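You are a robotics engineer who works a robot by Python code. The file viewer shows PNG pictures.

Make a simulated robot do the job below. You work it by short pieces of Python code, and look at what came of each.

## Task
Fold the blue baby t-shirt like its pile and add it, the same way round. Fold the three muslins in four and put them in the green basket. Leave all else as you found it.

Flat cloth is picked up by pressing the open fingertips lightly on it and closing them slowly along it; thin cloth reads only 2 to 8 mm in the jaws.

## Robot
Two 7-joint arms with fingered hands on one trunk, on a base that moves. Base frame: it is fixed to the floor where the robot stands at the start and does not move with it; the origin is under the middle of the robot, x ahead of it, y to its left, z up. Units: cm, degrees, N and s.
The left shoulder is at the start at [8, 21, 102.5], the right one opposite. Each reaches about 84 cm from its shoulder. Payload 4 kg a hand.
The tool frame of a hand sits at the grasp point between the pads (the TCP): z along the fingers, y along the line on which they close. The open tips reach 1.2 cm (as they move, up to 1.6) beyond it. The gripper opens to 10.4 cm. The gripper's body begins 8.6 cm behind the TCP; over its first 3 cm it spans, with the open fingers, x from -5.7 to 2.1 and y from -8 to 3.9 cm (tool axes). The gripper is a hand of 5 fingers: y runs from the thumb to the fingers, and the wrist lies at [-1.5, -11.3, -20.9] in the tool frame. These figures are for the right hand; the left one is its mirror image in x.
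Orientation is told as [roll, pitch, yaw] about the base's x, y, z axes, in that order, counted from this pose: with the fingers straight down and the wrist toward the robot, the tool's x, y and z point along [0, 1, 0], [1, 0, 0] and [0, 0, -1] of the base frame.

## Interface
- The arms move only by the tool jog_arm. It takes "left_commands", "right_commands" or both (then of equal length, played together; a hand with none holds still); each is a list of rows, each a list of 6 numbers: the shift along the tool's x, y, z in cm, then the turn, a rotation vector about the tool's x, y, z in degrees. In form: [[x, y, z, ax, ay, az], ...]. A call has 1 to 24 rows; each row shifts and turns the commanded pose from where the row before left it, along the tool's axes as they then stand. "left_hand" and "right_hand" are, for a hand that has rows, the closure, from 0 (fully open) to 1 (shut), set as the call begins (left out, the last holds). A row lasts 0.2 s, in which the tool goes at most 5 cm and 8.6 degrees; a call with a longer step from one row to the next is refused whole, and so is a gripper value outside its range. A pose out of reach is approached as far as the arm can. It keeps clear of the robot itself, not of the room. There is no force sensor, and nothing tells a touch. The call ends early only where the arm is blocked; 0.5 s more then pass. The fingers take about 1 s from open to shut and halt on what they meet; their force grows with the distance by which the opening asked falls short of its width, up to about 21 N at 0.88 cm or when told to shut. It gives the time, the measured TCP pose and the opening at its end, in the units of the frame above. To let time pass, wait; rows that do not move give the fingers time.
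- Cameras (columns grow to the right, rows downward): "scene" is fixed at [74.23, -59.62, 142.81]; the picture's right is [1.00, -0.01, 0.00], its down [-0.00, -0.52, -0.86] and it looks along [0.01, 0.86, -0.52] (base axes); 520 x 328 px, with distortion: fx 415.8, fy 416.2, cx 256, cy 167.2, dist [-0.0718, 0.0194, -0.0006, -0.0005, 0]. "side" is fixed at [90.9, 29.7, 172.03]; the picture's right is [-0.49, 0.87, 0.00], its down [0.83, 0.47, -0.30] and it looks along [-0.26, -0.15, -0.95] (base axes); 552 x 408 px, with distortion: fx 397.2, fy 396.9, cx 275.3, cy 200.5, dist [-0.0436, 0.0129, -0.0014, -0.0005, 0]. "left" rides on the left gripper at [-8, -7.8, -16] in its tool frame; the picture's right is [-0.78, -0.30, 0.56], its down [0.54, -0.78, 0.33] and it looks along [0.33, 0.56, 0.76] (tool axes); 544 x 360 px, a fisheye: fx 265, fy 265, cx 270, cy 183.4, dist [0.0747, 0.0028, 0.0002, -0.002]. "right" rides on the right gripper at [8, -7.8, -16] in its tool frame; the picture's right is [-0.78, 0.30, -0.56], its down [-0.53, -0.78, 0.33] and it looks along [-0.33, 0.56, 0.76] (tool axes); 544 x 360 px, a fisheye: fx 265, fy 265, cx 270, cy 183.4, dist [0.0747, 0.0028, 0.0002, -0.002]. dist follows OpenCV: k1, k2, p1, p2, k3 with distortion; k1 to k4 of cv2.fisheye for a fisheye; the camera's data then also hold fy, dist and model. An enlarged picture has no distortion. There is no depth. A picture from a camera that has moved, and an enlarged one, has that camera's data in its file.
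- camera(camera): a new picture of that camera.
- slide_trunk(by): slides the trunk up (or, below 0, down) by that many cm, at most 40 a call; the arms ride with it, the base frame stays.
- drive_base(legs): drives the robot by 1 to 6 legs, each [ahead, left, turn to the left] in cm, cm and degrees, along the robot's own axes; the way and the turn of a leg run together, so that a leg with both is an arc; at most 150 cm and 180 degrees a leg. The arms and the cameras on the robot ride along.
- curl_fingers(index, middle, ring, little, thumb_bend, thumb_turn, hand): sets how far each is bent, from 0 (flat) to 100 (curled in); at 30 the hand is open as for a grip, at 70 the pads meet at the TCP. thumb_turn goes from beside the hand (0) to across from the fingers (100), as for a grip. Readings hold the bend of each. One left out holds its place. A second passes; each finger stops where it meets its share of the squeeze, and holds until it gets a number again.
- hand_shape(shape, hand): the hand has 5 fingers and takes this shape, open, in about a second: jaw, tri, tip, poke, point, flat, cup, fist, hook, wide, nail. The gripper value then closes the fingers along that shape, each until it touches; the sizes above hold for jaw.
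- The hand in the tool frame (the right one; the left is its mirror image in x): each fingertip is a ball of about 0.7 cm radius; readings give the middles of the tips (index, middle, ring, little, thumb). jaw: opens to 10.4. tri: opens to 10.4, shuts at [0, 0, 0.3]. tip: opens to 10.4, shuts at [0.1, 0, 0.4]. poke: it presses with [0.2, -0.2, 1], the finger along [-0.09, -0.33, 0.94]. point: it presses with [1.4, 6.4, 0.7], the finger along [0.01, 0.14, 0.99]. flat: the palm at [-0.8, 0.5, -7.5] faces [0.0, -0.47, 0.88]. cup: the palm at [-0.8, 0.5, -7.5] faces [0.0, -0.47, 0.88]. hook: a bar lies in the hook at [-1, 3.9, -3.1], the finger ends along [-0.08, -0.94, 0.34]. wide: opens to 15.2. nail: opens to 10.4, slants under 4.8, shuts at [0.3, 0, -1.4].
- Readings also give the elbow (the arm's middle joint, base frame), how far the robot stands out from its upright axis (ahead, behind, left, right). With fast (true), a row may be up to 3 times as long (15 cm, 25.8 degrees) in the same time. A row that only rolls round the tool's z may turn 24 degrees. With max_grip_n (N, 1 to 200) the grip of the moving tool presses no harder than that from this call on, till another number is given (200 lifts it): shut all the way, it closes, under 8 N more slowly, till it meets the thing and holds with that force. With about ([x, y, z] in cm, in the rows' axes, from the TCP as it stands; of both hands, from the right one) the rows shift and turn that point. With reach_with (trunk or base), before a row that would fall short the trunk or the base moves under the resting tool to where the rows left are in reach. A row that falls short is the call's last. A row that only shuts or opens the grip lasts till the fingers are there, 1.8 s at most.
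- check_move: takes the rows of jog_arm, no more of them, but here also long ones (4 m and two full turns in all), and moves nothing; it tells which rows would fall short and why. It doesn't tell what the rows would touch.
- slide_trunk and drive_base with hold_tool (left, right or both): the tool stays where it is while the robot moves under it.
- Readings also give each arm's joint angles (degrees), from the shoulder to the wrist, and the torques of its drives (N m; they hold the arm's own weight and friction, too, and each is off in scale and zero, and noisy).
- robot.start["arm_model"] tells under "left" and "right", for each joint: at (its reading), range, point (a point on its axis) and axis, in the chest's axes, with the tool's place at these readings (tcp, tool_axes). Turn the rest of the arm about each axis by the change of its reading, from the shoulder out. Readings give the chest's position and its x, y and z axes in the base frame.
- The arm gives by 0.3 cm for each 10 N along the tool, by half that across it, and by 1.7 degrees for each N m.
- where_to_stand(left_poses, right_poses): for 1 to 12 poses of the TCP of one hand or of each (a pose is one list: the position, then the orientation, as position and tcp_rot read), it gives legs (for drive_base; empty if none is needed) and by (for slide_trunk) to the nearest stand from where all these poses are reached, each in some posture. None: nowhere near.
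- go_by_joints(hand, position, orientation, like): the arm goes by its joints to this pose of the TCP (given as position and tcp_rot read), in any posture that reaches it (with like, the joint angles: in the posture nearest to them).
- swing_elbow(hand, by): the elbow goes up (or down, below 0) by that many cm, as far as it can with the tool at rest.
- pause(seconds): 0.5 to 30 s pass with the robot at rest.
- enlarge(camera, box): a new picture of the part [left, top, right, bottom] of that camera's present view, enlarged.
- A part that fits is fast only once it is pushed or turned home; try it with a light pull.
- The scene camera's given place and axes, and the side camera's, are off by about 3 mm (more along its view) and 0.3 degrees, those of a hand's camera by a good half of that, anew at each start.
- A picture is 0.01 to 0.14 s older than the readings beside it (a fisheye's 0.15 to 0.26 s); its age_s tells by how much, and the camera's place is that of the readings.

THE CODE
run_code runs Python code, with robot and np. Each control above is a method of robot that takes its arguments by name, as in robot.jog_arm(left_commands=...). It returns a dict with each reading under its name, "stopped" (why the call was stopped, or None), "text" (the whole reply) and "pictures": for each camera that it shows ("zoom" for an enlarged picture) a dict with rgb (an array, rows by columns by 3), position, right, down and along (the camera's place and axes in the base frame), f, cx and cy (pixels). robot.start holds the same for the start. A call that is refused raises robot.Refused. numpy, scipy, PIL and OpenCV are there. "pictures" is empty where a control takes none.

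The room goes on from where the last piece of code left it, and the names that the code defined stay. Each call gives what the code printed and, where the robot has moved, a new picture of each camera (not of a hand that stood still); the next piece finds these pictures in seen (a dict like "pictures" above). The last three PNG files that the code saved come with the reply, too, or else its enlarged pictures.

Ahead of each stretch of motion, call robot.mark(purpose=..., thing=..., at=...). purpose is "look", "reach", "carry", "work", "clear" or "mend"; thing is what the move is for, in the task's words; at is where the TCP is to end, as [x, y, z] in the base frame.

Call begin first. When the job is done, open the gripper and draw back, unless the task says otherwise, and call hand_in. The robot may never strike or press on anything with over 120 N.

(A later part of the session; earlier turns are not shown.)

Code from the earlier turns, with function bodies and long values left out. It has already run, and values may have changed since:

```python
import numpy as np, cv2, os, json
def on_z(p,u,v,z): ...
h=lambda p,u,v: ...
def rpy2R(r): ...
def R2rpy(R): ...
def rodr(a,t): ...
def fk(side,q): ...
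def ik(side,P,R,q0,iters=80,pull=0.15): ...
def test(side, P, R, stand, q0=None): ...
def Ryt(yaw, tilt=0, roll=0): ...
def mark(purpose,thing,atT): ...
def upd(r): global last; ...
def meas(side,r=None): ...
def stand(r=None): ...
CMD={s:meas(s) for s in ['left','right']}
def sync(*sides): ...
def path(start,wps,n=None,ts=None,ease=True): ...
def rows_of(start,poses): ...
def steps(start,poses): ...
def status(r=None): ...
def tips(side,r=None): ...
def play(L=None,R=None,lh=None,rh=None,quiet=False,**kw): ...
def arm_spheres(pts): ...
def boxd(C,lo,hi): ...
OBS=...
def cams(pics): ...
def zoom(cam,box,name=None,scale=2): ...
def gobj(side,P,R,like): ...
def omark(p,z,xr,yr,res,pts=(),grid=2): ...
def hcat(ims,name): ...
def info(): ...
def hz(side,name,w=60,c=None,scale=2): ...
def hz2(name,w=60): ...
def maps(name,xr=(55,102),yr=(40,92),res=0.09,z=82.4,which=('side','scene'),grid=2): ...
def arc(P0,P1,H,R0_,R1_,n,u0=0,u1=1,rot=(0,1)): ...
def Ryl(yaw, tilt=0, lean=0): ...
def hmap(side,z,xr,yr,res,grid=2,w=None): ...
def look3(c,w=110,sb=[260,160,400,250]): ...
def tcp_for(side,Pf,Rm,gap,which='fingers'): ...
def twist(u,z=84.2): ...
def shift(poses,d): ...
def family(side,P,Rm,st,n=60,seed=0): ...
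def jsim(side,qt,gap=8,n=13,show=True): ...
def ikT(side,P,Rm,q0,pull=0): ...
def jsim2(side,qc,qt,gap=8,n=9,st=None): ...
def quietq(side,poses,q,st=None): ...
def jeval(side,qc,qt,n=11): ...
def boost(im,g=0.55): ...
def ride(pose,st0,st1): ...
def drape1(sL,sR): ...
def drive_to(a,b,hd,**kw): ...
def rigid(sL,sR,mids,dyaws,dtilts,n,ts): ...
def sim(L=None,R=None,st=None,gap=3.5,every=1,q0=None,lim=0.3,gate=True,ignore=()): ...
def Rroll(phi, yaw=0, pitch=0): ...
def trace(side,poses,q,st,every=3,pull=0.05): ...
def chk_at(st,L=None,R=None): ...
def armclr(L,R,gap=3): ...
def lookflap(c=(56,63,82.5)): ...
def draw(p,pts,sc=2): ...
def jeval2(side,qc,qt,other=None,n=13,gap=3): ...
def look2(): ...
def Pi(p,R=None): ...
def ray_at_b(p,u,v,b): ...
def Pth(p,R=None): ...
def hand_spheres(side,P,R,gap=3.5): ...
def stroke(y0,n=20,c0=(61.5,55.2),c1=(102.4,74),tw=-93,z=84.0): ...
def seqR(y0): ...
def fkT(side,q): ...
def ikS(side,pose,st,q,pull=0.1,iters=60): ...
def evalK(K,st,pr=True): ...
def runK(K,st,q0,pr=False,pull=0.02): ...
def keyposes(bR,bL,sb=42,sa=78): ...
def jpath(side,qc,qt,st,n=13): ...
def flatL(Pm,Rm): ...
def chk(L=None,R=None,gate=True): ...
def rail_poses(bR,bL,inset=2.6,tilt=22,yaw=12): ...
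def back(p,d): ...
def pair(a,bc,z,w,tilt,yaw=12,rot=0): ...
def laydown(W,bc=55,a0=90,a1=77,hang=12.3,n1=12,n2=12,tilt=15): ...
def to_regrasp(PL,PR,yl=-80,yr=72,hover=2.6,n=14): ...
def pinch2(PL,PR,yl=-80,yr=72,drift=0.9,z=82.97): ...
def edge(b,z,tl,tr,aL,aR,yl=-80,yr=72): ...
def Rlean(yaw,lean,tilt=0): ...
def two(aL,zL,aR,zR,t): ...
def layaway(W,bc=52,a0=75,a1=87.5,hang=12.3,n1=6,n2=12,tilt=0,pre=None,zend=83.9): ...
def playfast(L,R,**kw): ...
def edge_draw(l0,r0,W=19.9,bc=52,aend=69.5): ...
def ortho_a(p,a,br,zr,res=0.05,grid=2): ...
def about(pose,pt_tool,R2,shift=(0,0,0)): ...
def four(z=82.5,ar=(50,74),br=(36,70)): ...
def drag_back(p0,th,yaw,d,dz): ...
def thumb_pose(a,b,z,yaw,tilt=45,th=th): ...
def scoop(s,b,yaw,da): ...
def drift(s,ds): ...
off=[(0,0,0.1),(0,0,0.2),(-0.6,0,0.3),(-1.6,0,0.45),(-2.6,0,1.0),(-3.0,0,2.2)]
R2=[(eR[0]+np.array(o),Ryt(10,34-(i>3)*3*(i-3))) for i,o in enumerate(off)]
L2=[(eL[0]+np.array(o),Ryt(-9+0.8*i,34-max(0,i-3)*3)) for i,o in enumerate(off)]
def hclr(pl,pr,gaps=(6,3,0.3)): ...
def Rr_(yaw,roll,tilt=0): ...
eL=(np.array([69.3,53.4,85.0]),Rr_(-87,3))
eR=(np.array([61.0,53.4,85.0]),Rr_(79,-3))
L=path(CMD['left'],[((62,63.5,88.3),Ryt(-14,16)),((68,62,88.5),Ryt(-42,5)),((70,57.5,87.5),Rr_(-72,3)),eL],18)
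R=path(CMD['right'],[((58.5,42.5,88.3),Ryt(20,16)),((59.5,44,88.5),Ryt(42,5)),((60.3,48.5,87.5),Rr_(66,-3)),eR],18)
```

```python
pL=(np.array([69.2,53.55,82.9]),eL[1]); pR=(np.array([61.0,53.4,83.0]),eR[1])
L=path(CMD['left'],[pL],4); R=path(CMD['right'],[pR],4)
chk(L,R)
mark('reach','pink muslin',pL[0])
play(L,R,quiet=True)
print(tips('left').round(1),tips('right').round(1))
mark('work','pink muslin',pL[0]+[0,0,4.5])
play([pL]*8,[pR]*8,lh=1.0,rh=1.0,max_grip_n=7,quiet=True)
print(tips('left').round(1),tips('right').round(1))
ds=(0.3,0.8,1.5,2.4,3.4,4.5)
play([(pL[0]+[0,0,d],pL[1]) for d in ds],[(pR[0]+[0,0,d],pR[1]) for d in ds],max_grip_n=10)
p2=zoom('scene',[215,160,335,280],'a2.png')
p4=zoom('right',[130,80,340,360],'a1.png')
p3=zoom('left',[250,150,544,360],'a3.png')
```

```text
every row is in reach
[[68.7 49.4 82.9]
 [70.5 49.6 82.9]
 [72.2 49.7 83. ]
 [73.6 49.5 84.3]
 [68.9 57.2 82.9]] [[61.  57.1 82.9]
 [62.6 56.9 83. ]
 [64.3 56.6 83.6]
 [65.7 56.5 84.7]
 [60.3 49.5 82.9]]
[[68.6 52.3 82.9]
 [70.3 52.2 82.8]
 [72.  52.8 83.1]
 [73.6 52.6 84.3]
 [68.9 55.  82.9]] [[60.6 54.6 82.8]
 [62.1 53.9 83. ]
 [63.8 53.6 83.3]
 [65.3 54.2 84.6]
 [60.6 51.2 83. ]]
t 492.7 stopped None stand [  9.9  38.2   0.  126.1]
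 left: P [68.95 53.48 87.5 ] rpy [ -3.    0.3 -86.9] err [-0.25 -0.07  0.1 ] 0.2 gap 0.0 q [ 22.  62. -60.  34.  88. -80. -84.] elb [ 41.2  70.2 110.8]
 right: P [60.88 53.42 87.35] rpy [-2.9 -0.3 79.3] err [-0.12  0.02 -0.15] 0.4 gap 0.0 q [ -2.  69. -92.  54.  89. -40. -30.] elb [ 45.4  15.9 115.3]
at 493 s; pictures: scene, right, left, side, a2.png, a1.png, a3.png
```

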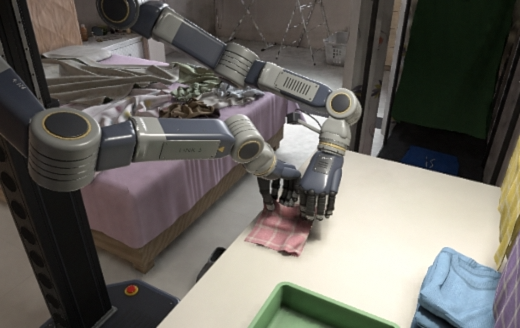

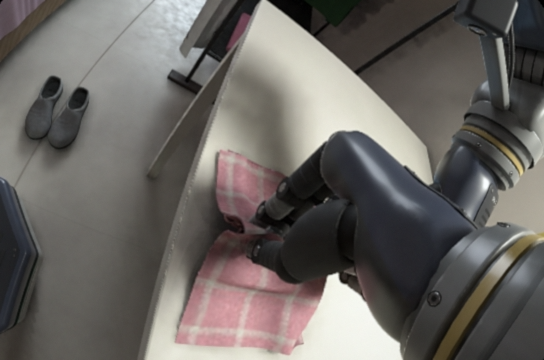

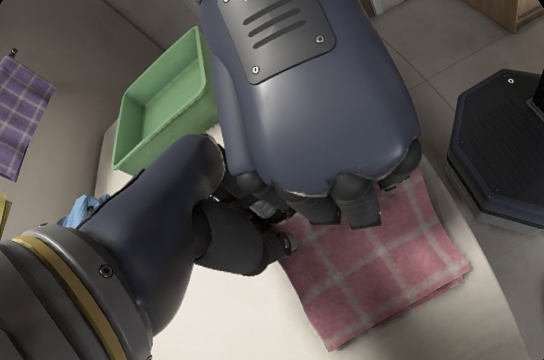

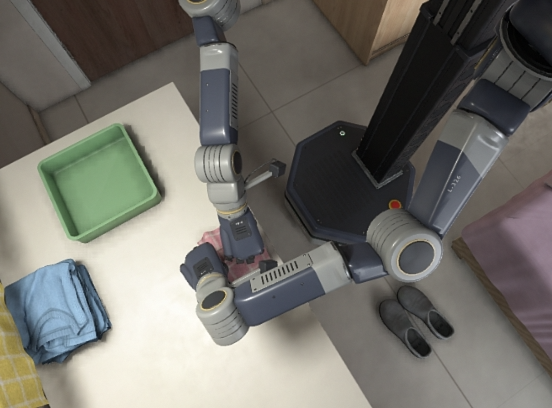

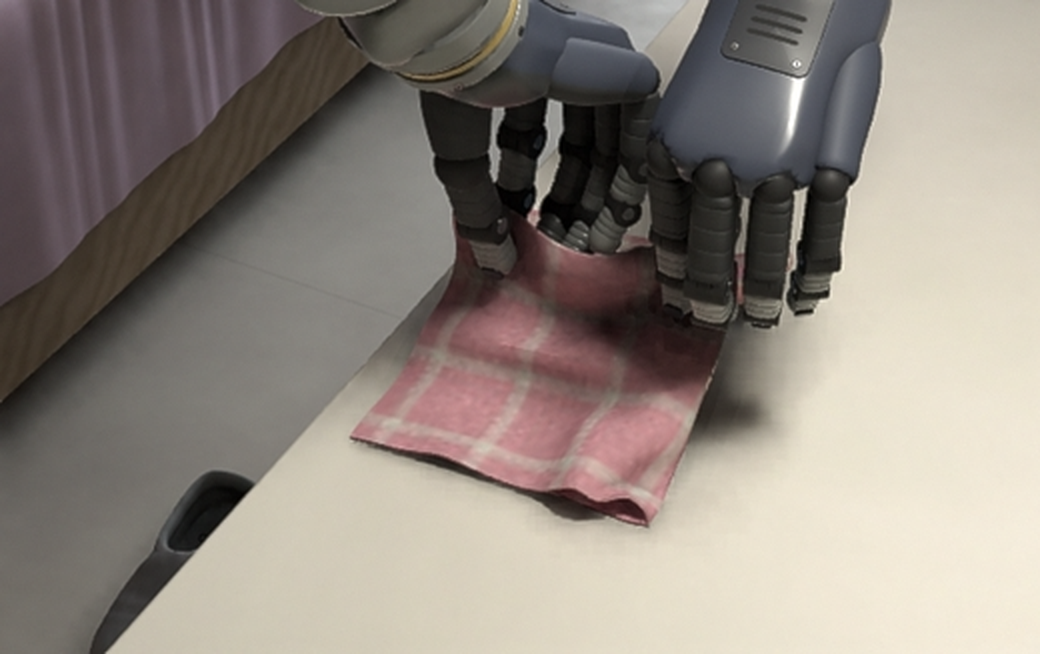

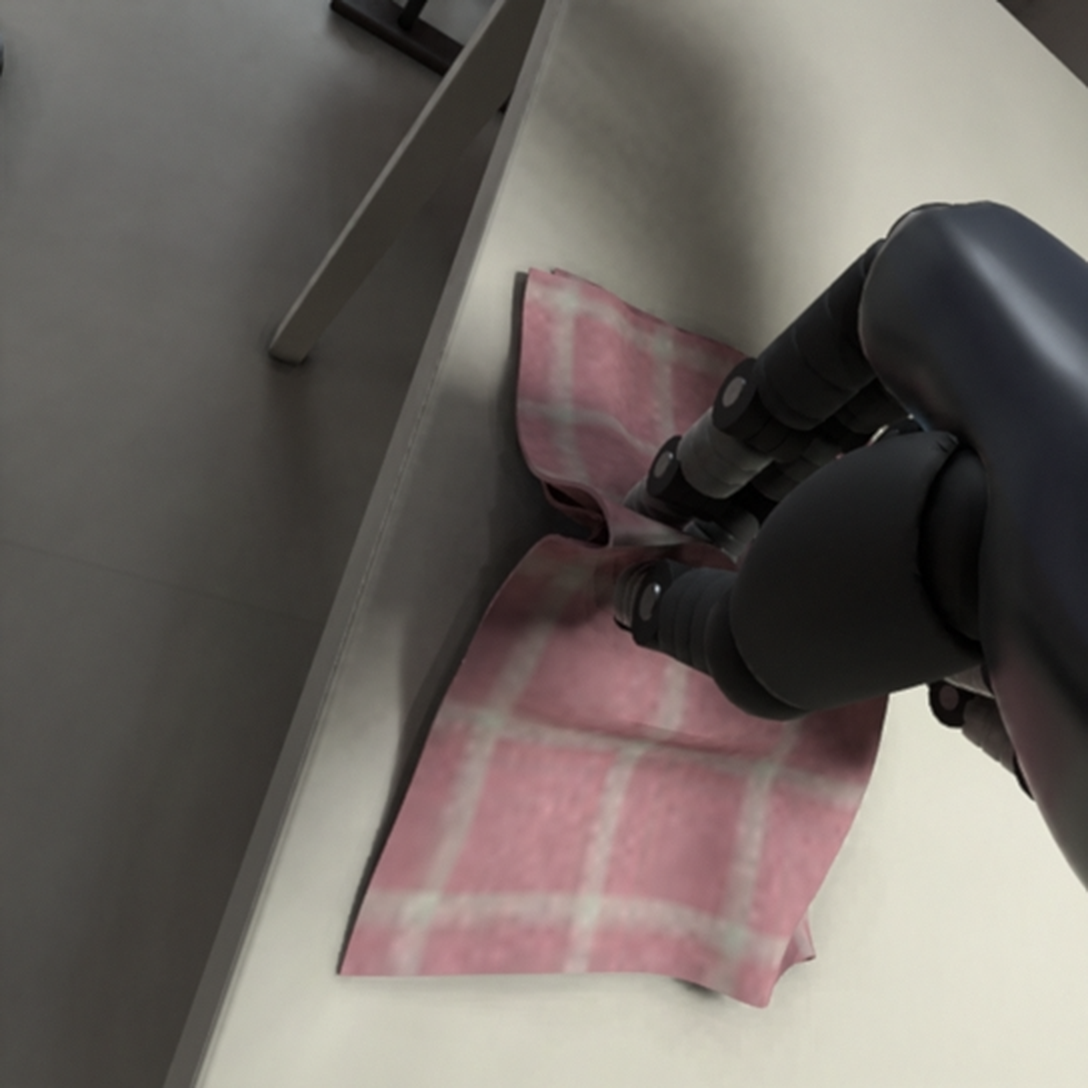

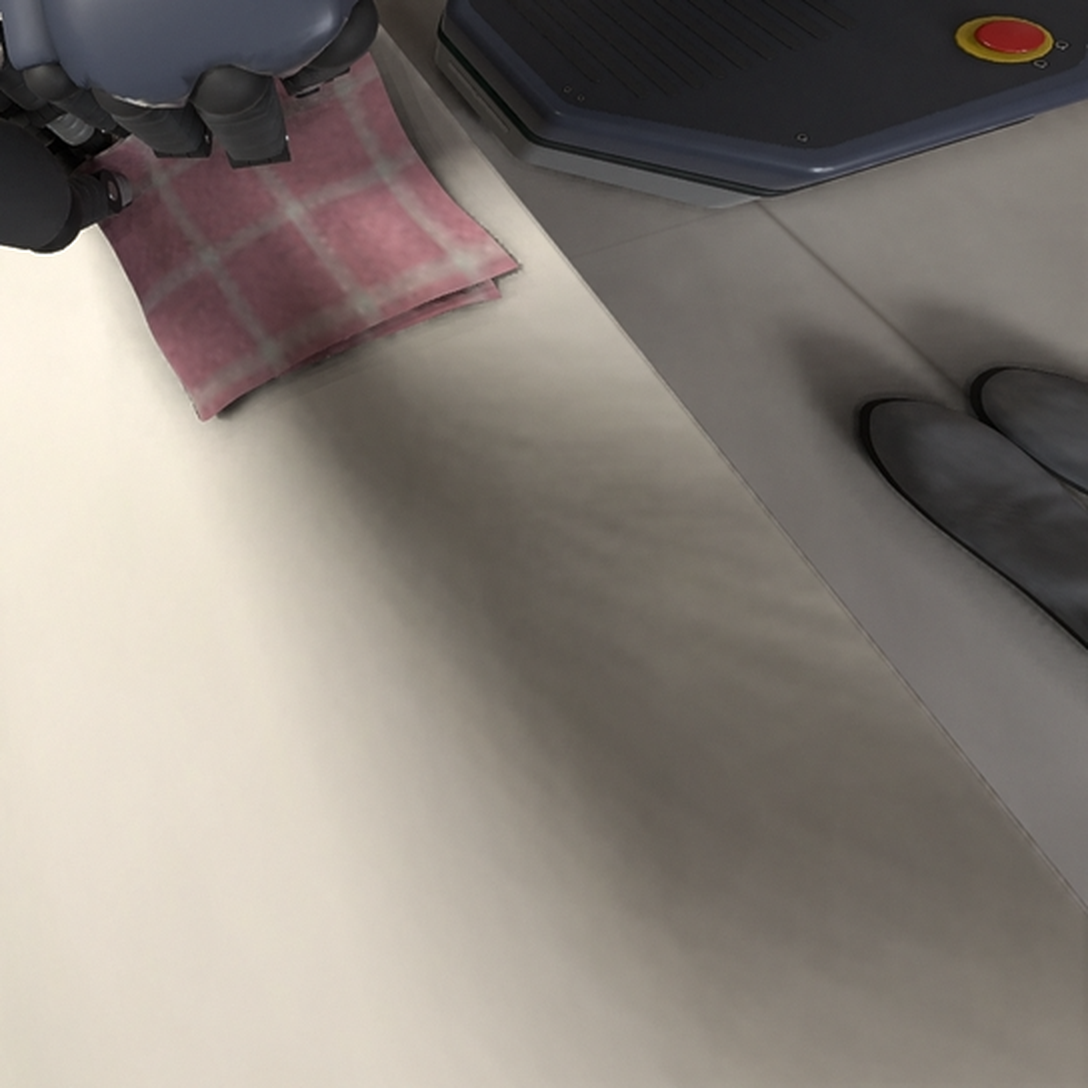

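```python
SP=8.25
def fn(a,b,z,yl=-85,yr=76,roll=4,tl=0,tr=0,sp=None):
    sp=sp or SP
    return (np.array([a+sp/2,b,z],float),Rr_(yl,roll,tl)),(np.array([a-sp/2,b,z],float),Rr_(yr,-roll,tr))
G=[fn(64.3,53,92),fn(63,50,96)]
L=path(CMD['left'],[g[0] for g in G],7); R=path(CMD['right'],[g[1] for g in G],7)
q=sim(L,R,gap=0.5); chk(L,R)
mark('work','pink muslin',L[-1][0])
play(L,R)
p2=zoom('scene',[215,140,335,270],'a2.png')
p4=zoom('right',[130,80,340,360],'a1.png')
pb=zoom('side',[30,115,170,250],'a3.png')
```

```text
{'arms': (1.2, 0)} {'left': array([ 26.,  67., -65.,  51.,  92., -82., -66.]), 'right': array([  9.,  71., -85.,  75.,  75., -52., -14.])}
every row is in reach
t 494.9 stopped None stand [  9.9  38.1   0.  126.1]
 left: P [66.97 49.8  95.97] rpy [ -3.6   0.6 -84.9] err [-0.15 -0.2  -0.03] 0.5 gap 0.0 q [ 25.  65. -59.  53.  86. -84. -65.] elb [ 40.7  72.  112.3]
 right: P [58.97 49.96 95.97] rpy [-4.1 -0.8 76.3] err [ 0.1  -0.04 -0.03] 0.4 gap 0.0 q [  9.  79. -95.  76.  83. -45. -11.] elb [ 46.5  10.1 120.8]
at 496 s; pictures: scene, right, left, side, a2.png, a1.png, a3.png
```

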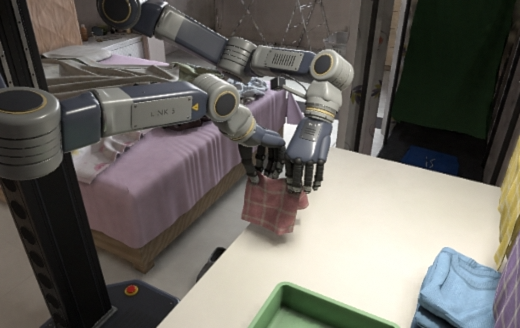

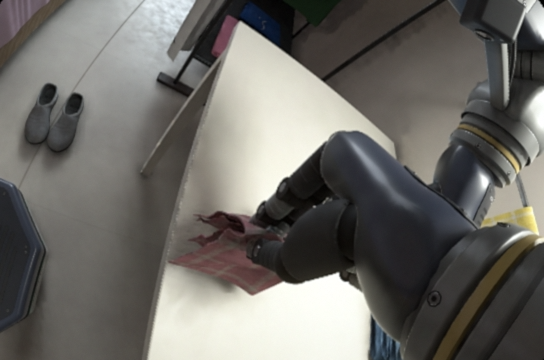

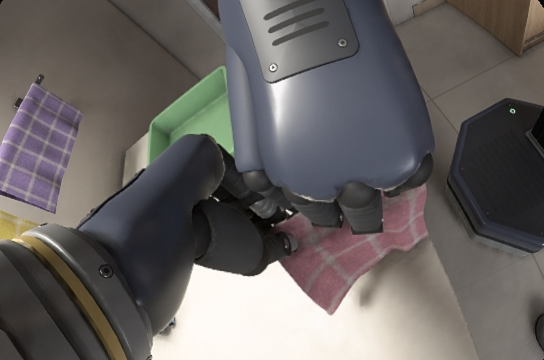

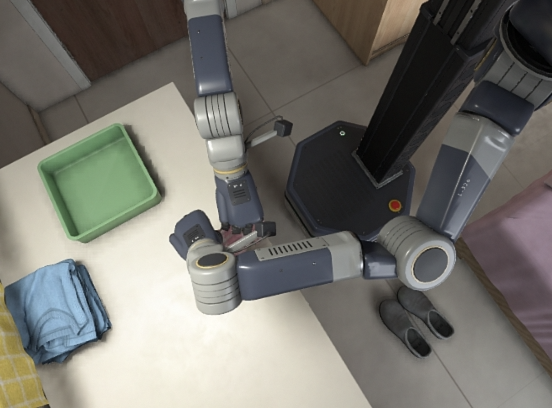

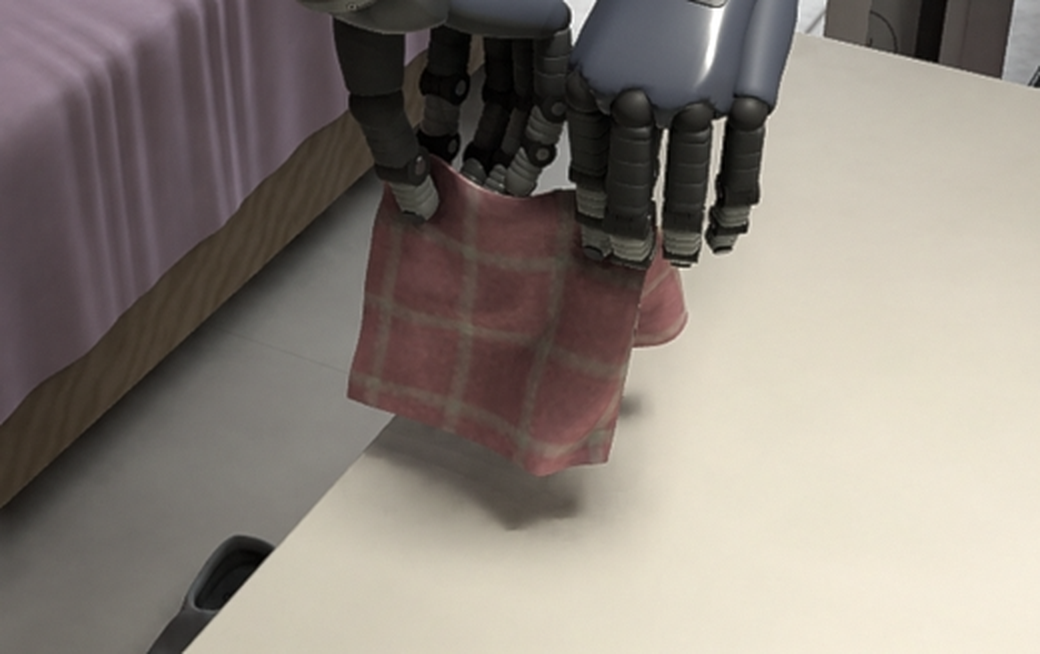

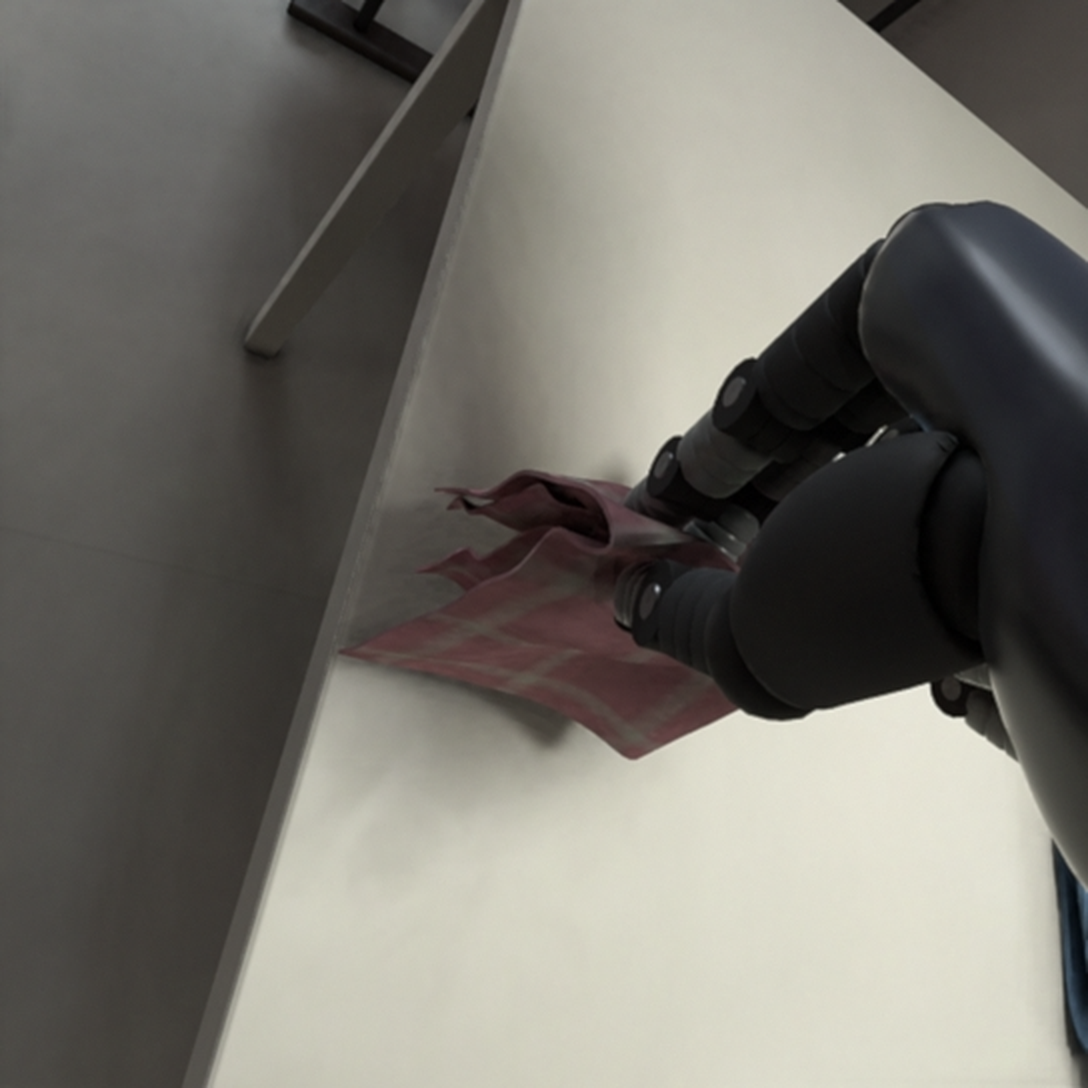

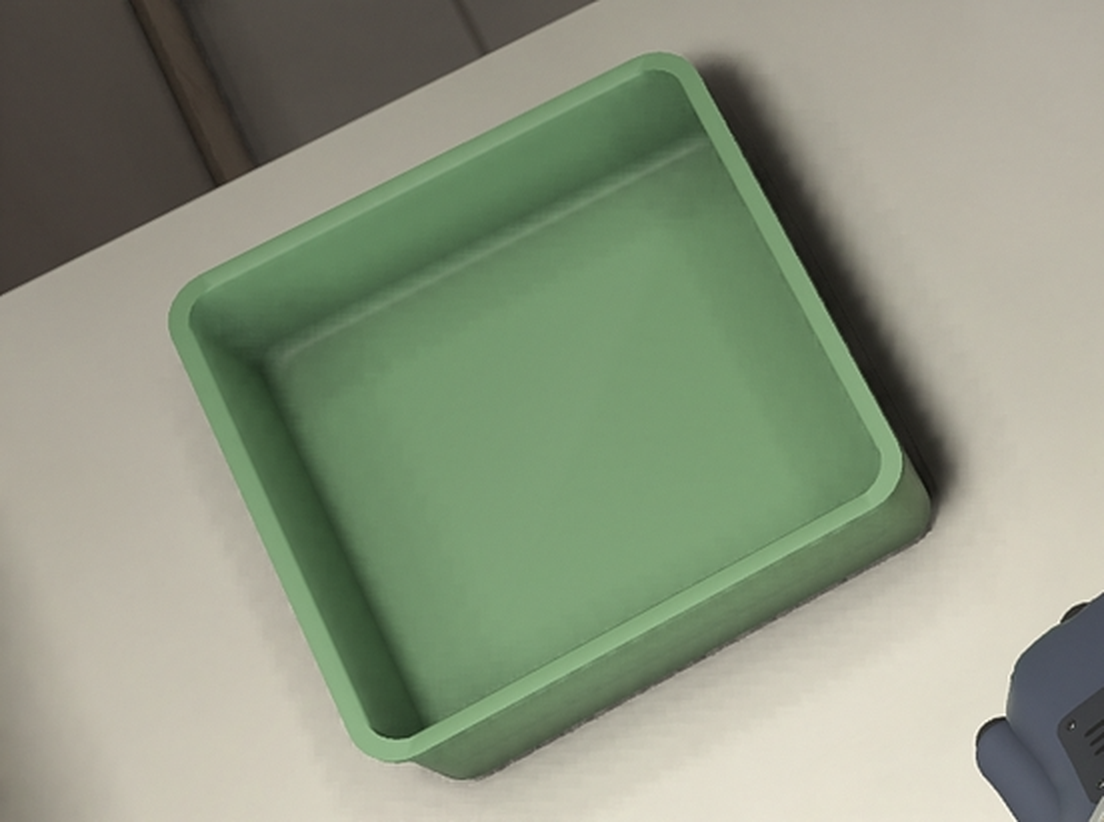

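```python
for nm,uv,z in [('rim far-right',(192,305),88),('rim near-right',(672,68),88),('rim near-left',(880,485),88),('rim far-left',(385,738),88),('floor far-right',(272,362),82.4),('floor right',(700,143),82.4),('floor far',(425,715),82.4)]:
    print(nm,on_z(*h(pb,*uv),z).round(1))
def basket_path(l0,r0,ac=82.0,bend=19.6,zend=84.8,yl=-78,yr=72,n=16):
    w=[fn(ac,41,95,yl,yr),fn(ac,34,92.2,yl,yr),fn(ac,27.5,90.3,yl,yr),fn(ac,23,87.3,yl,yr),fn(ac,bend,zend,yl,yr)]
    return path(l0,[g[0] for g in w],n),path(r0,[g[1] for g in w],n)
for st in [(29,38,0,126),(32,34,0,126),(33,32,0,124),(32,36,-8,124),(34,36,0,122),(30,30,0,124)]:
    d=np.array([st[0]-9.9,st[1]-38.1,st[3]-126.1]); Rz=rodr([0,0,1],np.radians(st[2])); o=np.array([9.9,38.1,126.1])
    l0=(Rz@(CMD['left'][0]-o)+o+d,Rz@CMD['left'][1]); r0=(Rz@(CMD['right'][0]-o)+o+d,Rz@CMD['right'][1])
    L,R=basket_path(l0,r0); print(st,l0[0].round(0)); sim(L,R,st=st,gap=0.5,gate=False)
```

```text
rim far-right [92.9 12.1 88. ]
rim near-right [73.1 12.3 88. ]
rim near-left [73.7 32.2 88. ]
rim far-left [93.1 31.6 88. ]
floor far-right [92.9 12.2 82.4]
floor right [74.1 12.3 82.4]
floor far [93.3 29.  82.4]
(29, 38, 0, 126) [86. 50. 96.]
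{'left reach': (-10.0, 15), 'left margin': (0.0, 14), 'left elbowbend': (2.0, 14), 'left table': (4.7, 15), 'left pile': (5.2, 7), 'left basket': (-1.4, 14), 'right table': (4.8, 15), 'right basket': (-1.4, 14), 'arms': (1.3, 15)} {'left': array([-31.,  72., -51.,   2.,  90., -53., -68.]), 'right': array([ 59.,  51., -88.,  79.,  82., -60., -62.])}
(32, 34, 0, 126) [89. 46. 96.]
{'left table': (4.7, 15), 'left pile': (5.2, 6), 'left basket': (-1.4, 14), 'right table': (4.8, 15), 'right basket': (-1.4, 14), 'arms': (1.3, 15)} {'left': array([-11.,  61., -63.,  33.,  82., -54., -48.]), 'right': array([ 61.,  50., -94.,  88.,  76., -56., -52.])}
(33, 32, 0, 124) [90. 44. 94.]
{'left table': (4.7, 15), 'left pile': (5.2, 6), 'left basket': (-1.4, 14), 'left muslins': (7.5, 0), 'right table': (4.8, 15), 'right basket': (-1.4, 14), 'arms': (1.3, 15)} {'left': array([ -4.,  60., -67.,  44.,  81., -56., -42.]), 'right': array([ 60.,  52., -96.,  93.,  74., -55., -45.])}
(32, 36, -8, 124) [90. 40. 94.]
{'left table': (4.7, 15), 'left rail': (6.6, 0), 'left pile': (5.3, 7), 'left basket': (-1.4, 14), 'left muslins': (5.8, 0), 'right table': (4.8, 15), 'right basket': (-1.4, 14), 'arms': (1.2, 5)} {'left': array([  1.,  60., -68.,  46.,  79., -54., -37.]), 'right': array([ 48.,  53., -89.,  83.,  81., -59., -54.])}
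(34, 36, 0, 122) [91. 48. 92.]
{'left table': (4.7, 15), 'left rail': (7.1, 0), 'left pile': (3.7, 0), 'left basket': (-1.4, 14), 'left muslins': (6.3, 0), 'right table': (4.8, 15), 'right basket': (-1.4, 14), 'arms': (1.3, 15)} {'left': array([ -9.,  63., -68.,  43.,  81., -55., -37.]), 'right': array([ 67.,  55., -96.,  96.,  80., -59., -49.])}
(30, 30, 0, 124) [87. 42. 94.]
{'left table': (4.7, 15), 'left pile': (5.3, 6), 'left basket': (-1.4, 14), 'right table': (4.8, 15), 'right basket': (-1.4, 14), 'arms': (1.3, 15)} {'left': array([ -5.,  62., -64.,  35.,  84., -58., -51.]), 'right': array([ 51.,  52., -91.,  86.,  75., -55., -44.])}
at 496 s; pictures: none, as the robot has not moved
```

```python
import time
def evalst(st,bc=52,a1=79):
    Rz=rodr([0,0,1],np.radians(st[2])); o=np.array([st[0],st[1],st[3]])
    Gy=rail_poses(36.8,61.8); Gp=rail_poses(9,34)
    seqs={'y':[(Gy['left'],Gy['right']),pair(102.8,49.3,121.5,19.8,27),pair(95.5,49.3,122.5,19.8,32),pair(a1+12,bc,96,19.8,15,13),pair(a1,bc,83.9,19.8,13,15),fn(a1+5,bc,83,-84,77,3),fn(82,34,92,-76,70),fn(82,19.6,84.8,-76,70)],
          'p':[(Gp['left'],Gp['right']),pair(102.8,21.5,121.5,19.8,27),pair(95.5,21.5,122.5,19.8,32)]}
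    res={}
    for k,seq in seqs.items():
        for j,s in enumerate(('left','right')):
            q=np.array([45,45,-60,80,35,-60,0.]) if s=='left' else np.array([8,52,-70,80,15,-70,52.])
            for i,g in enumerate(seq):
                P,Rm=g[j]; q,ep,er,mg,pts=ik(s,Rz.T@(P-o),Rz.T@Rm,q,iters=30,pull=0.1)
                m=mg-20*(ep+er)
                if m<res.get('m',(99,))[0]: res['m']=(round(float(m)),k,s,i)
    return res['m']
t=time.time()
for st in [(31,36,0,126),(32,35,0,126),(33,36,0,126),(34,36,0,126),(32,38,-6,126),(33,38,-6,126),(33,40,-10,126),(33,36,0,129),(33,36,0,123),(35,37,0,127)]:
    print(st,evalst(st),round(time.time()-t))
```

```text
(31, 36, 0, 126) (22, 'y', 'left', 7) 0
(32, 35, 0, 126) (23, 'y', 'left', 4) 0
(33, 36, 0, 126) (23, 'y', 'left', 4) 0
(34, 36, 0, 126) (24, 'y', 'left', 4) 1
(32, 38, -6, 126) (23, 'y', 'left', 4) 1
(33, 38, -6, 126) (24, 'y', 'left', 4) 1
(33, 40, -10, 126) (24, 'y', 'left', 4) 1
(33, 36, 0, 129) (24, 'y', 'left', 4) 1
(33, 36, 0, 123) (23, 'y', 'left', 4) 1
(35, 37, 0, 127) (25, 'y', 'left', 4) 1
at 496 s; pictures: none, as the robot has not moved
```

```python
g=fn(60,47,96,-79,72)
L=path(CMD['left'],[g[0]],4); R=path(CMD['right'],[g[1]],4)
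sim(L,R,gap=0.5); chk(L,R)
mark('carry','pink muslin',(86,44,96))
play(L,R,quiet=True)
drive_to(32,35,0); robot.pause(seconds=0.5)
upd(robot.jog_arm(left_commands=[[0]*6],right_commands=[[0]*6])); sync(); status()
RIM={'rim near':((72,11.3,82),(73.3,33.3,88.1)),'rim far':((92.9,11.3,82),(94,33.3,88.1)),'rim right':((72,11.2,82),(94,12.3,88.1)),'rim left':((72,31.9,82),(94,33.3,88.1))}
OBS.pop('basket',None); OBS.update(RIM)
L,R=basket_path(CMD['left'],CMD['right'],ac=81.8)
sim(L,R,gap=0.5,gate=False); chk(L,R,gate=False)
p2=zoom('scene',[290,130,440,310],'a2.png')
```

```text
{'arms': (1.3, 3)} {'left': array([ 30.,  62., -66.,  66.,  86., -78., -51.]), 'right': array([ 17.,  73., -93.,  87.,  70., -49.,  -0.])}
every row is in reach
t 500.4 stopped None stand [ 32.1  35.    0.  126.1]
 left: P [86.15 43.91 96.1 ] rpy [ -3.8   0.5 -79.1] err [0. 0. 0.] 0.0 gap 0.0 q [ 29.  60. -62.  67.  82. -80. -51.] elb [ 61.2  70.1 110.5]
 right: P [78.04 43.98 95.99] rpy [-3.7 -1.2 72.2] err [0. 0. 0.] 0.0 gap 0.0 q [ 16.  80. -99.  88.  75. -43.   2.] elb [ 67.7   3.9 121.3]
{'left table': (4.7, 15), 'left pile': (5.4, 5), 'left rim far': (0.8, 15), 'left rim right': (2.8, 15), 'left rim left': (1.9, 7), 'right table': (4.8, 15), 'right rim near': (1.8, 15), 'right rim right': (2.7, 15), 'right rim left': (1.9, 7), 'arms': (1.2, 0)} {'left': array([-13.,  61., -62.,  31.,  82., -53., -48.]), 'right': array([ 63.,  49., -95.,  88.,  77., -57., -54.])}
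every row is in reach
at 501 s; pictures: scene, right, left, side, a2.png
```

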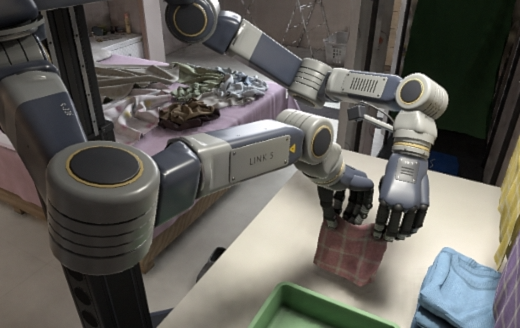

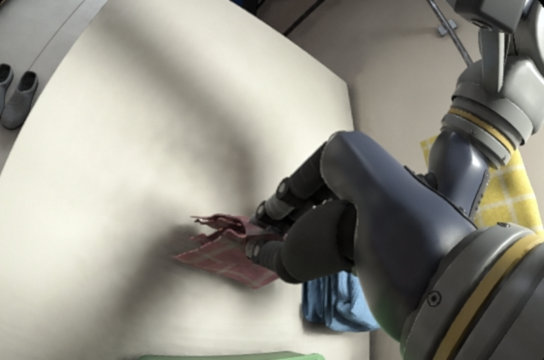

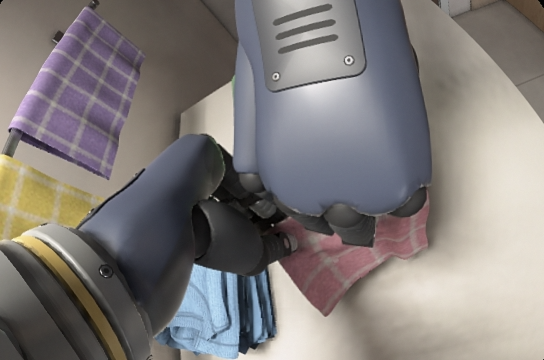

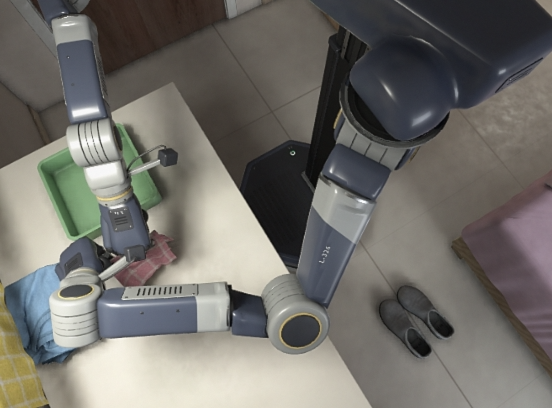

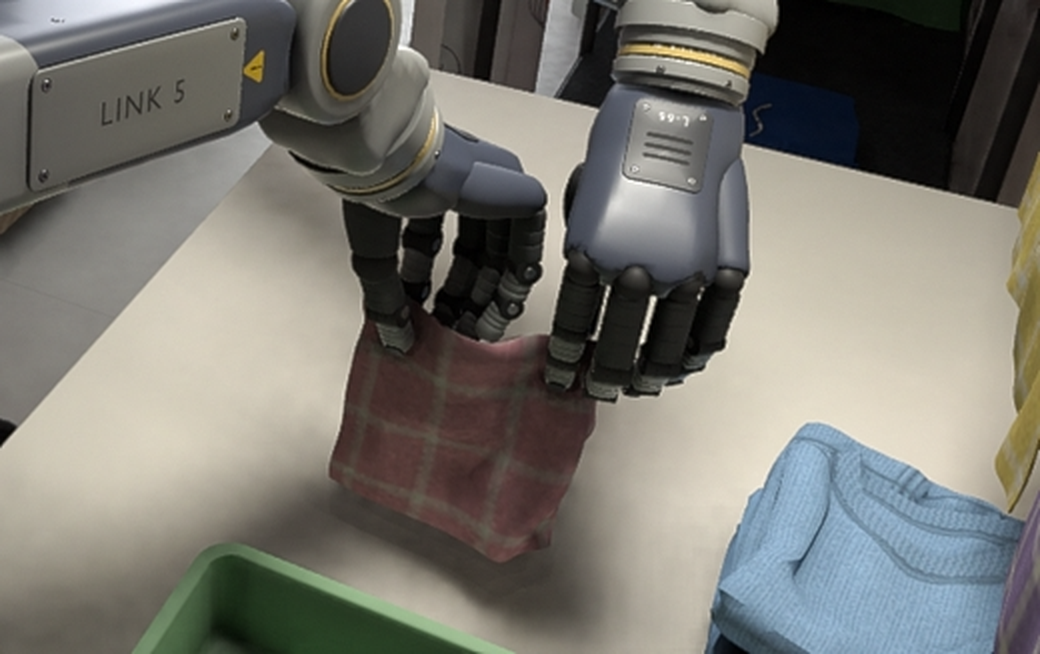

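```python
L,R=basket_path(CMD['left'],CMD['right'],ac=81.45,n=18)
sim(L,R,gap=0.5); chk(L,R)
mark('carry','pink muslin',L[-1][0])
play(L,R)
p4=zoom('right',[130,80,340,360],'a1.png')
p3=zoom('left',[215,100,544,360],'a3.png')
p2=zoom('scene',[250,190,430,328],'a2.png')
```

```text
{'left table': (4.7, 17), 'left pile': (5.5, 6), 'left rim far': (1.2, 17), 'left rim right': (2.8, 17), 'left rim left': (1.9, 8), 'right table': (4.8, 17), 'right rim near': (1.5, 17), 'right rim right': (2.7, 17), 'right rim left': (1.9, 9), 'arms': (1.2, 0)} {'left': array([-13.,  60., -63.,  33.,  81., -53., -47.]), 'right': array([ 64.,  48., -94.,  89.,  76., -58., -54.])}
every row is in reach
t 504.7 stopped None stand [ 32.   34.8   0.  126.1]
 left: P [85.42 19.33 84.71] rpy [ -4.2   1.2 -78.4] err [-0.15 -0.27 -0.09] 0.6 gap 0.0 q [-13.  60. -60.  33.  79. -54. -47.] elb [ 65.   52.2 110.3]
 right: P [77.34 19.45 84.8 ] rpy [-3.6 -1.3 72.2] err [ 0.01 -0.15  0.  ] 0.3 gap 0.0 q [  59.   68. -112.   89.   95.  -38.  -52.] elb [ 52.7 -11.  115.2]
at 505 s; pictures: scene, right, left, side, a1.png, a3.png, a2.png
```

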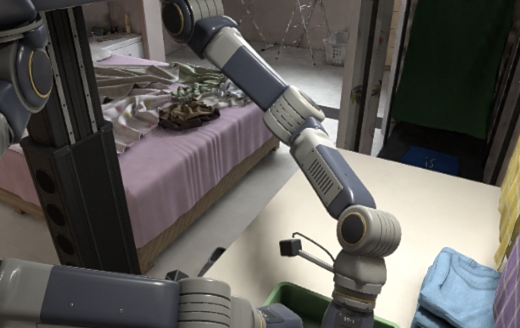

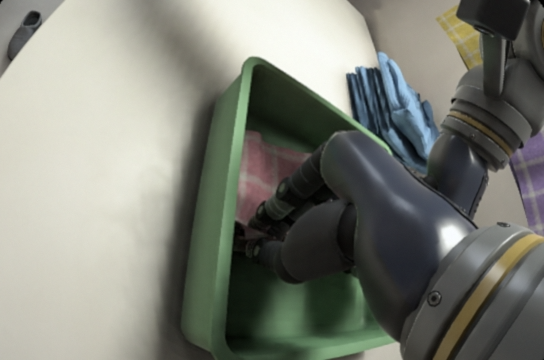

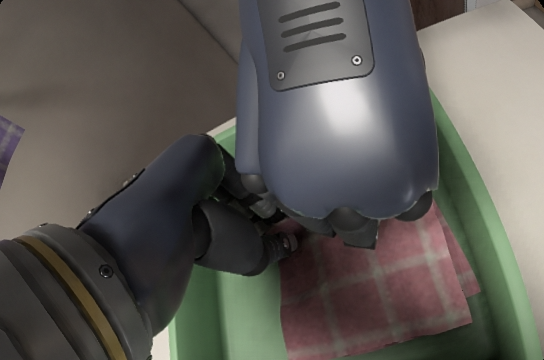

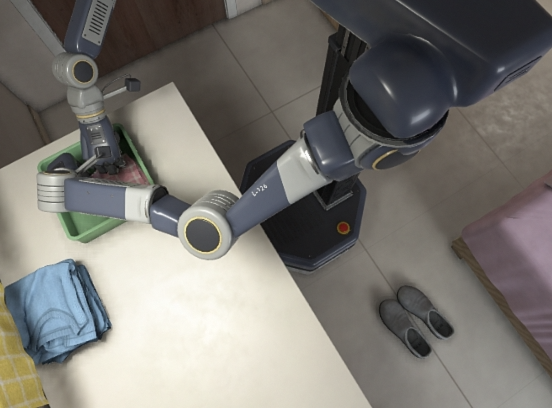

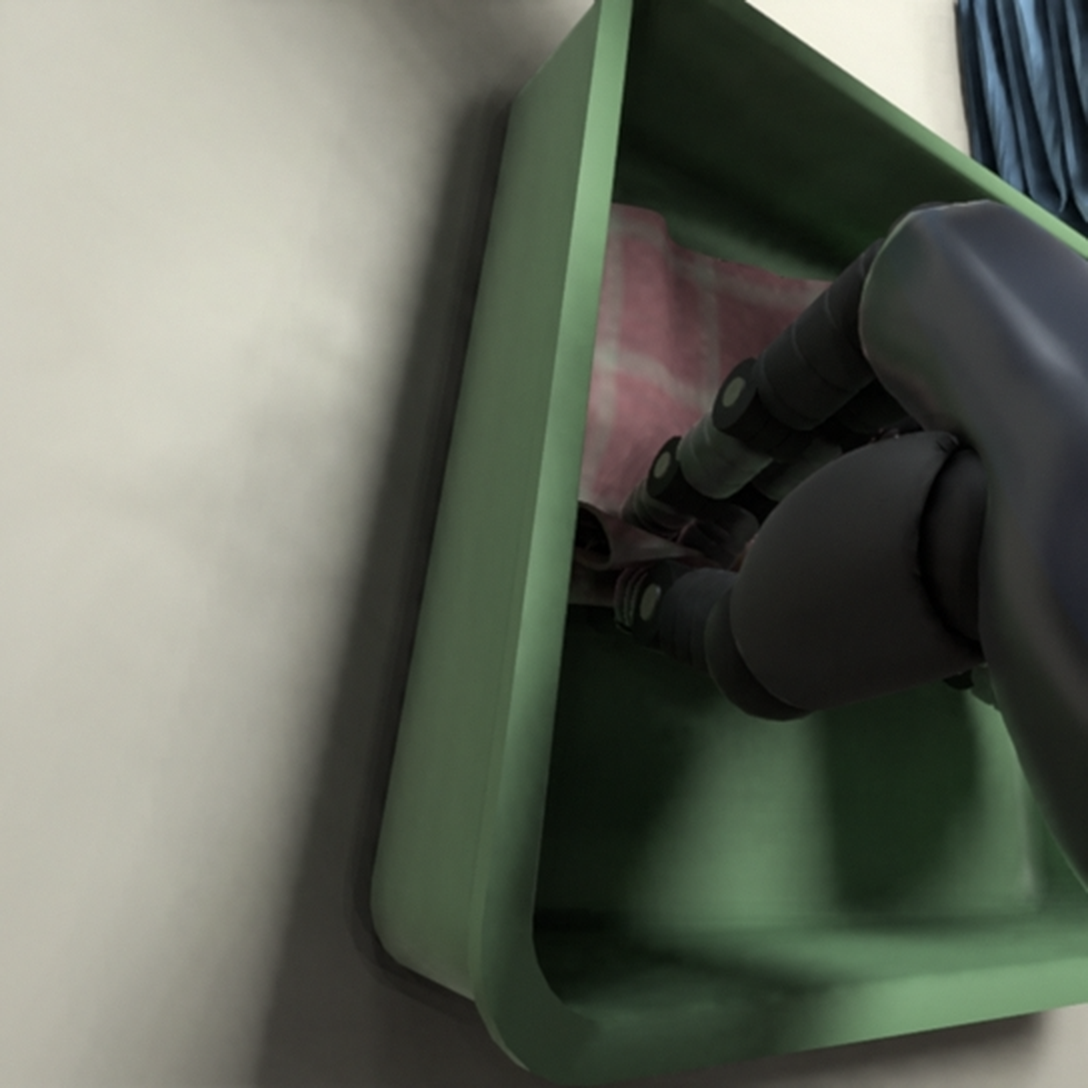

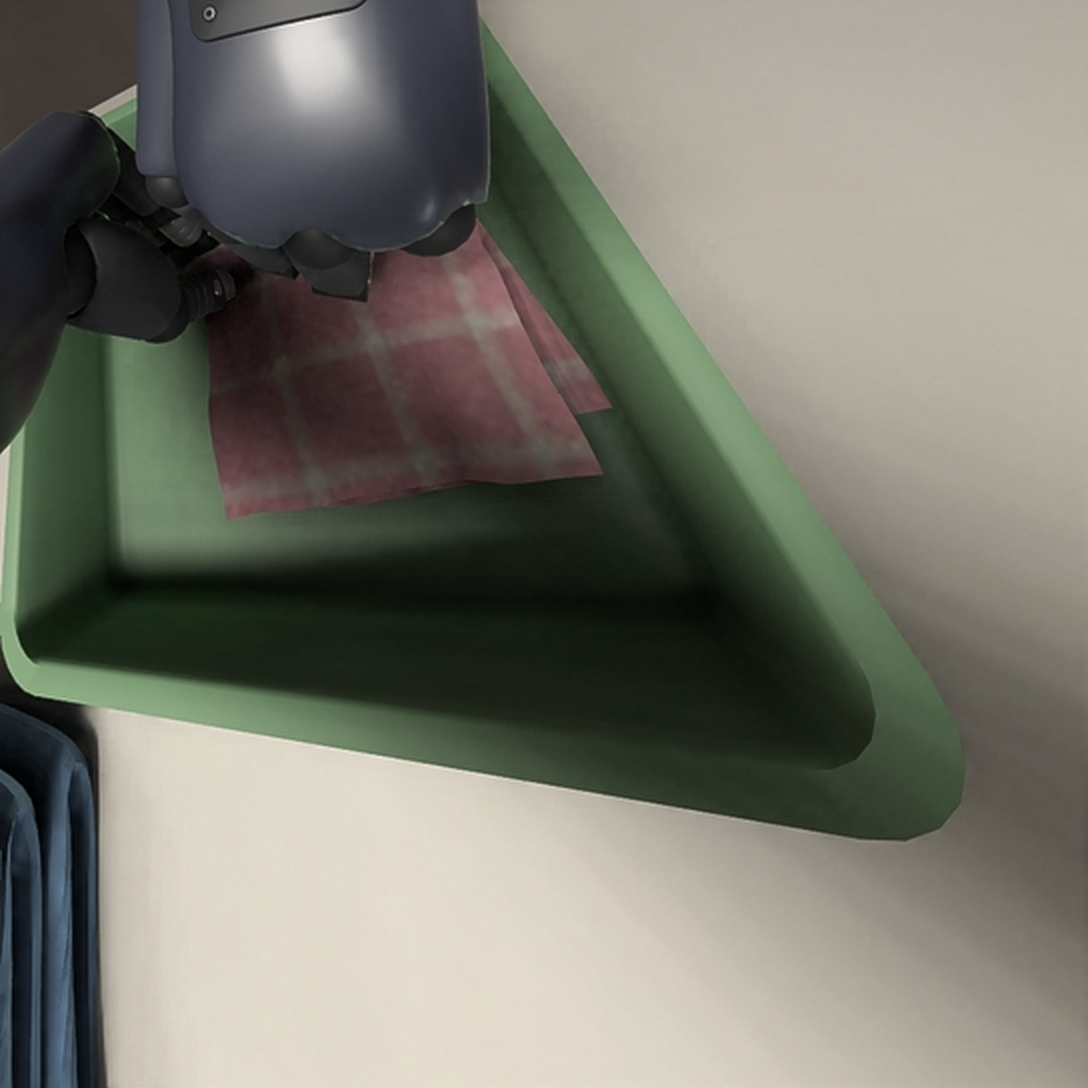

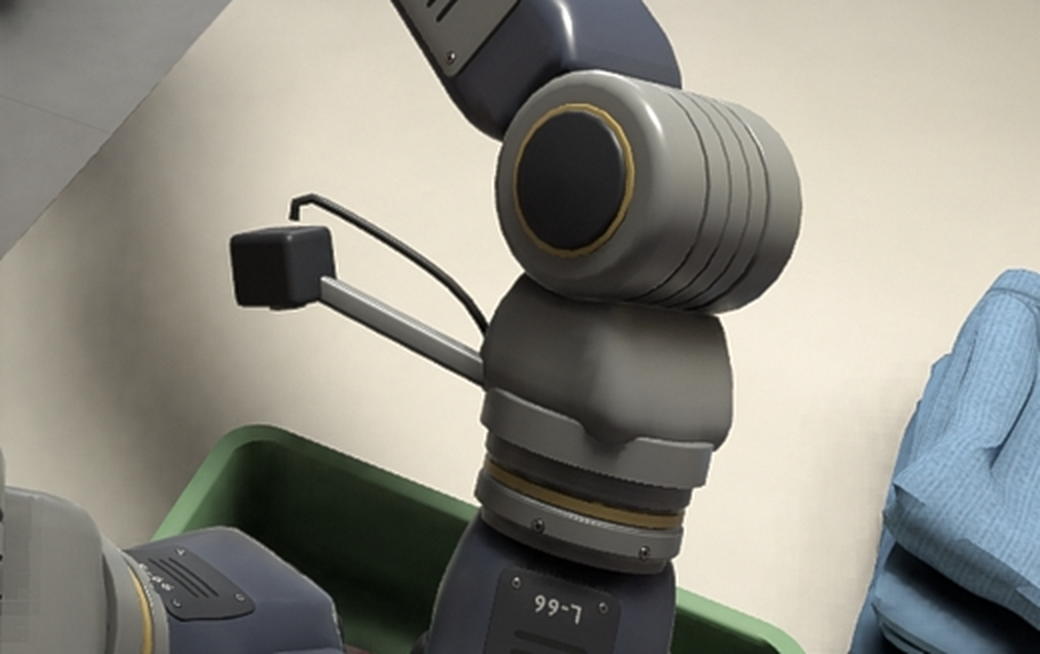

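```python
def release_basket():
    l0,r0=CMD['left'],CMD['right']
    off=[(0,-0.1,0.05),(0,-0.5,0.3),(0,-1.0,1.0),(0,-1.5,2.0),(0,-1.8,3.2),(0,-1.8,4.8),(0,-1.2,6.8)]
    return [(l0[0]+np.array(o),l0[1]) for o in off],[(r0[0]+np.array(o),r0[1]) for o in off]
L,R=release_basket()
L2=path(L[-1],[((86.5,25,97),Ryt(-62,5)),((87,33,102),Ryt(-38,12))],9); R2=path(R[-1],[((77.5,13,97),Ryt(58,5)),((81,9,102),Ryt(34,12))],9)
sim(L,R,gap=2.6); sim(L+L2,R+R2,gap=2.6); chk(L+L2,R+R2)
mark('clear','pink muslin',L2[-1][0])
play(L+L2,R+R2,lh=0.83,rh=0.83)
pb=zoom('side',[30,115,170,250],'a3.png')
p4=zoom('right',[0,0,340,360],'a1.png')
p3=zoom('left',[215,0,544,360],'a2.png')
```

```text
{'left table': (4.8, 0), 'left rim far': (1.1, 0), 'left rim right': (1.6, 2), 'left rim left': (6.9, 0), 'right table': (4.9, 0), 'right rim near': (1.3, 0), 'right rim right': (1.8, 2), 'right rim left': (7.4, 0), 'arms': (1.1, 0)} {'left': array([-11.,  64., -60.,  41.,  76., -61., -38.]), 'right': array([ 64.,  61., -94.,  96.,  85., -58., -47.])}
{'left table': (4.8, 0), 'left rim far': (1.1, 0), 'left rim right': (1.6, 2), 'left rim left': (6.9, 0), 'right table': (4.9, 0), 'right rim near': (1.3, 0), 'right rim right': (1.8, 2), 'right rim left': (7.4, 0), 'arms': (1.1, 0)} {'left': array([ 23.,  54., -65.,  93.,  39., -64.,  17.]), 'right': array([ 79.,  59., -79., 105.,  74., -60., -17.])}
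every row is in reach
t 509.0 stopped None stand [ 32.1  34.8   0.  126.1]
 left: P [ 87.06  32.87 101.88] rpy [ -0.1 -11.9 -38.2] err [ 0.06 -0.13 -0.12] 0.3 gap 2.37 q [ 24.  56. -67.  93.  40. -64.  18.] elb [ 61.   67.6 108.4]
 right: P [ 81.09   8.89 102.07] rpy [  0.2 -12.1  34.3] err [ 0.09 -0.11  0.07] 0.4 gap 2.56 q [  80.   87. -101.  105.   96.  -32.  -14.] elb [ 42.9 -15.7 125. ]
at 509 s; pictures: scene, right, left, side, a3.png, a1.png, a2.png
```

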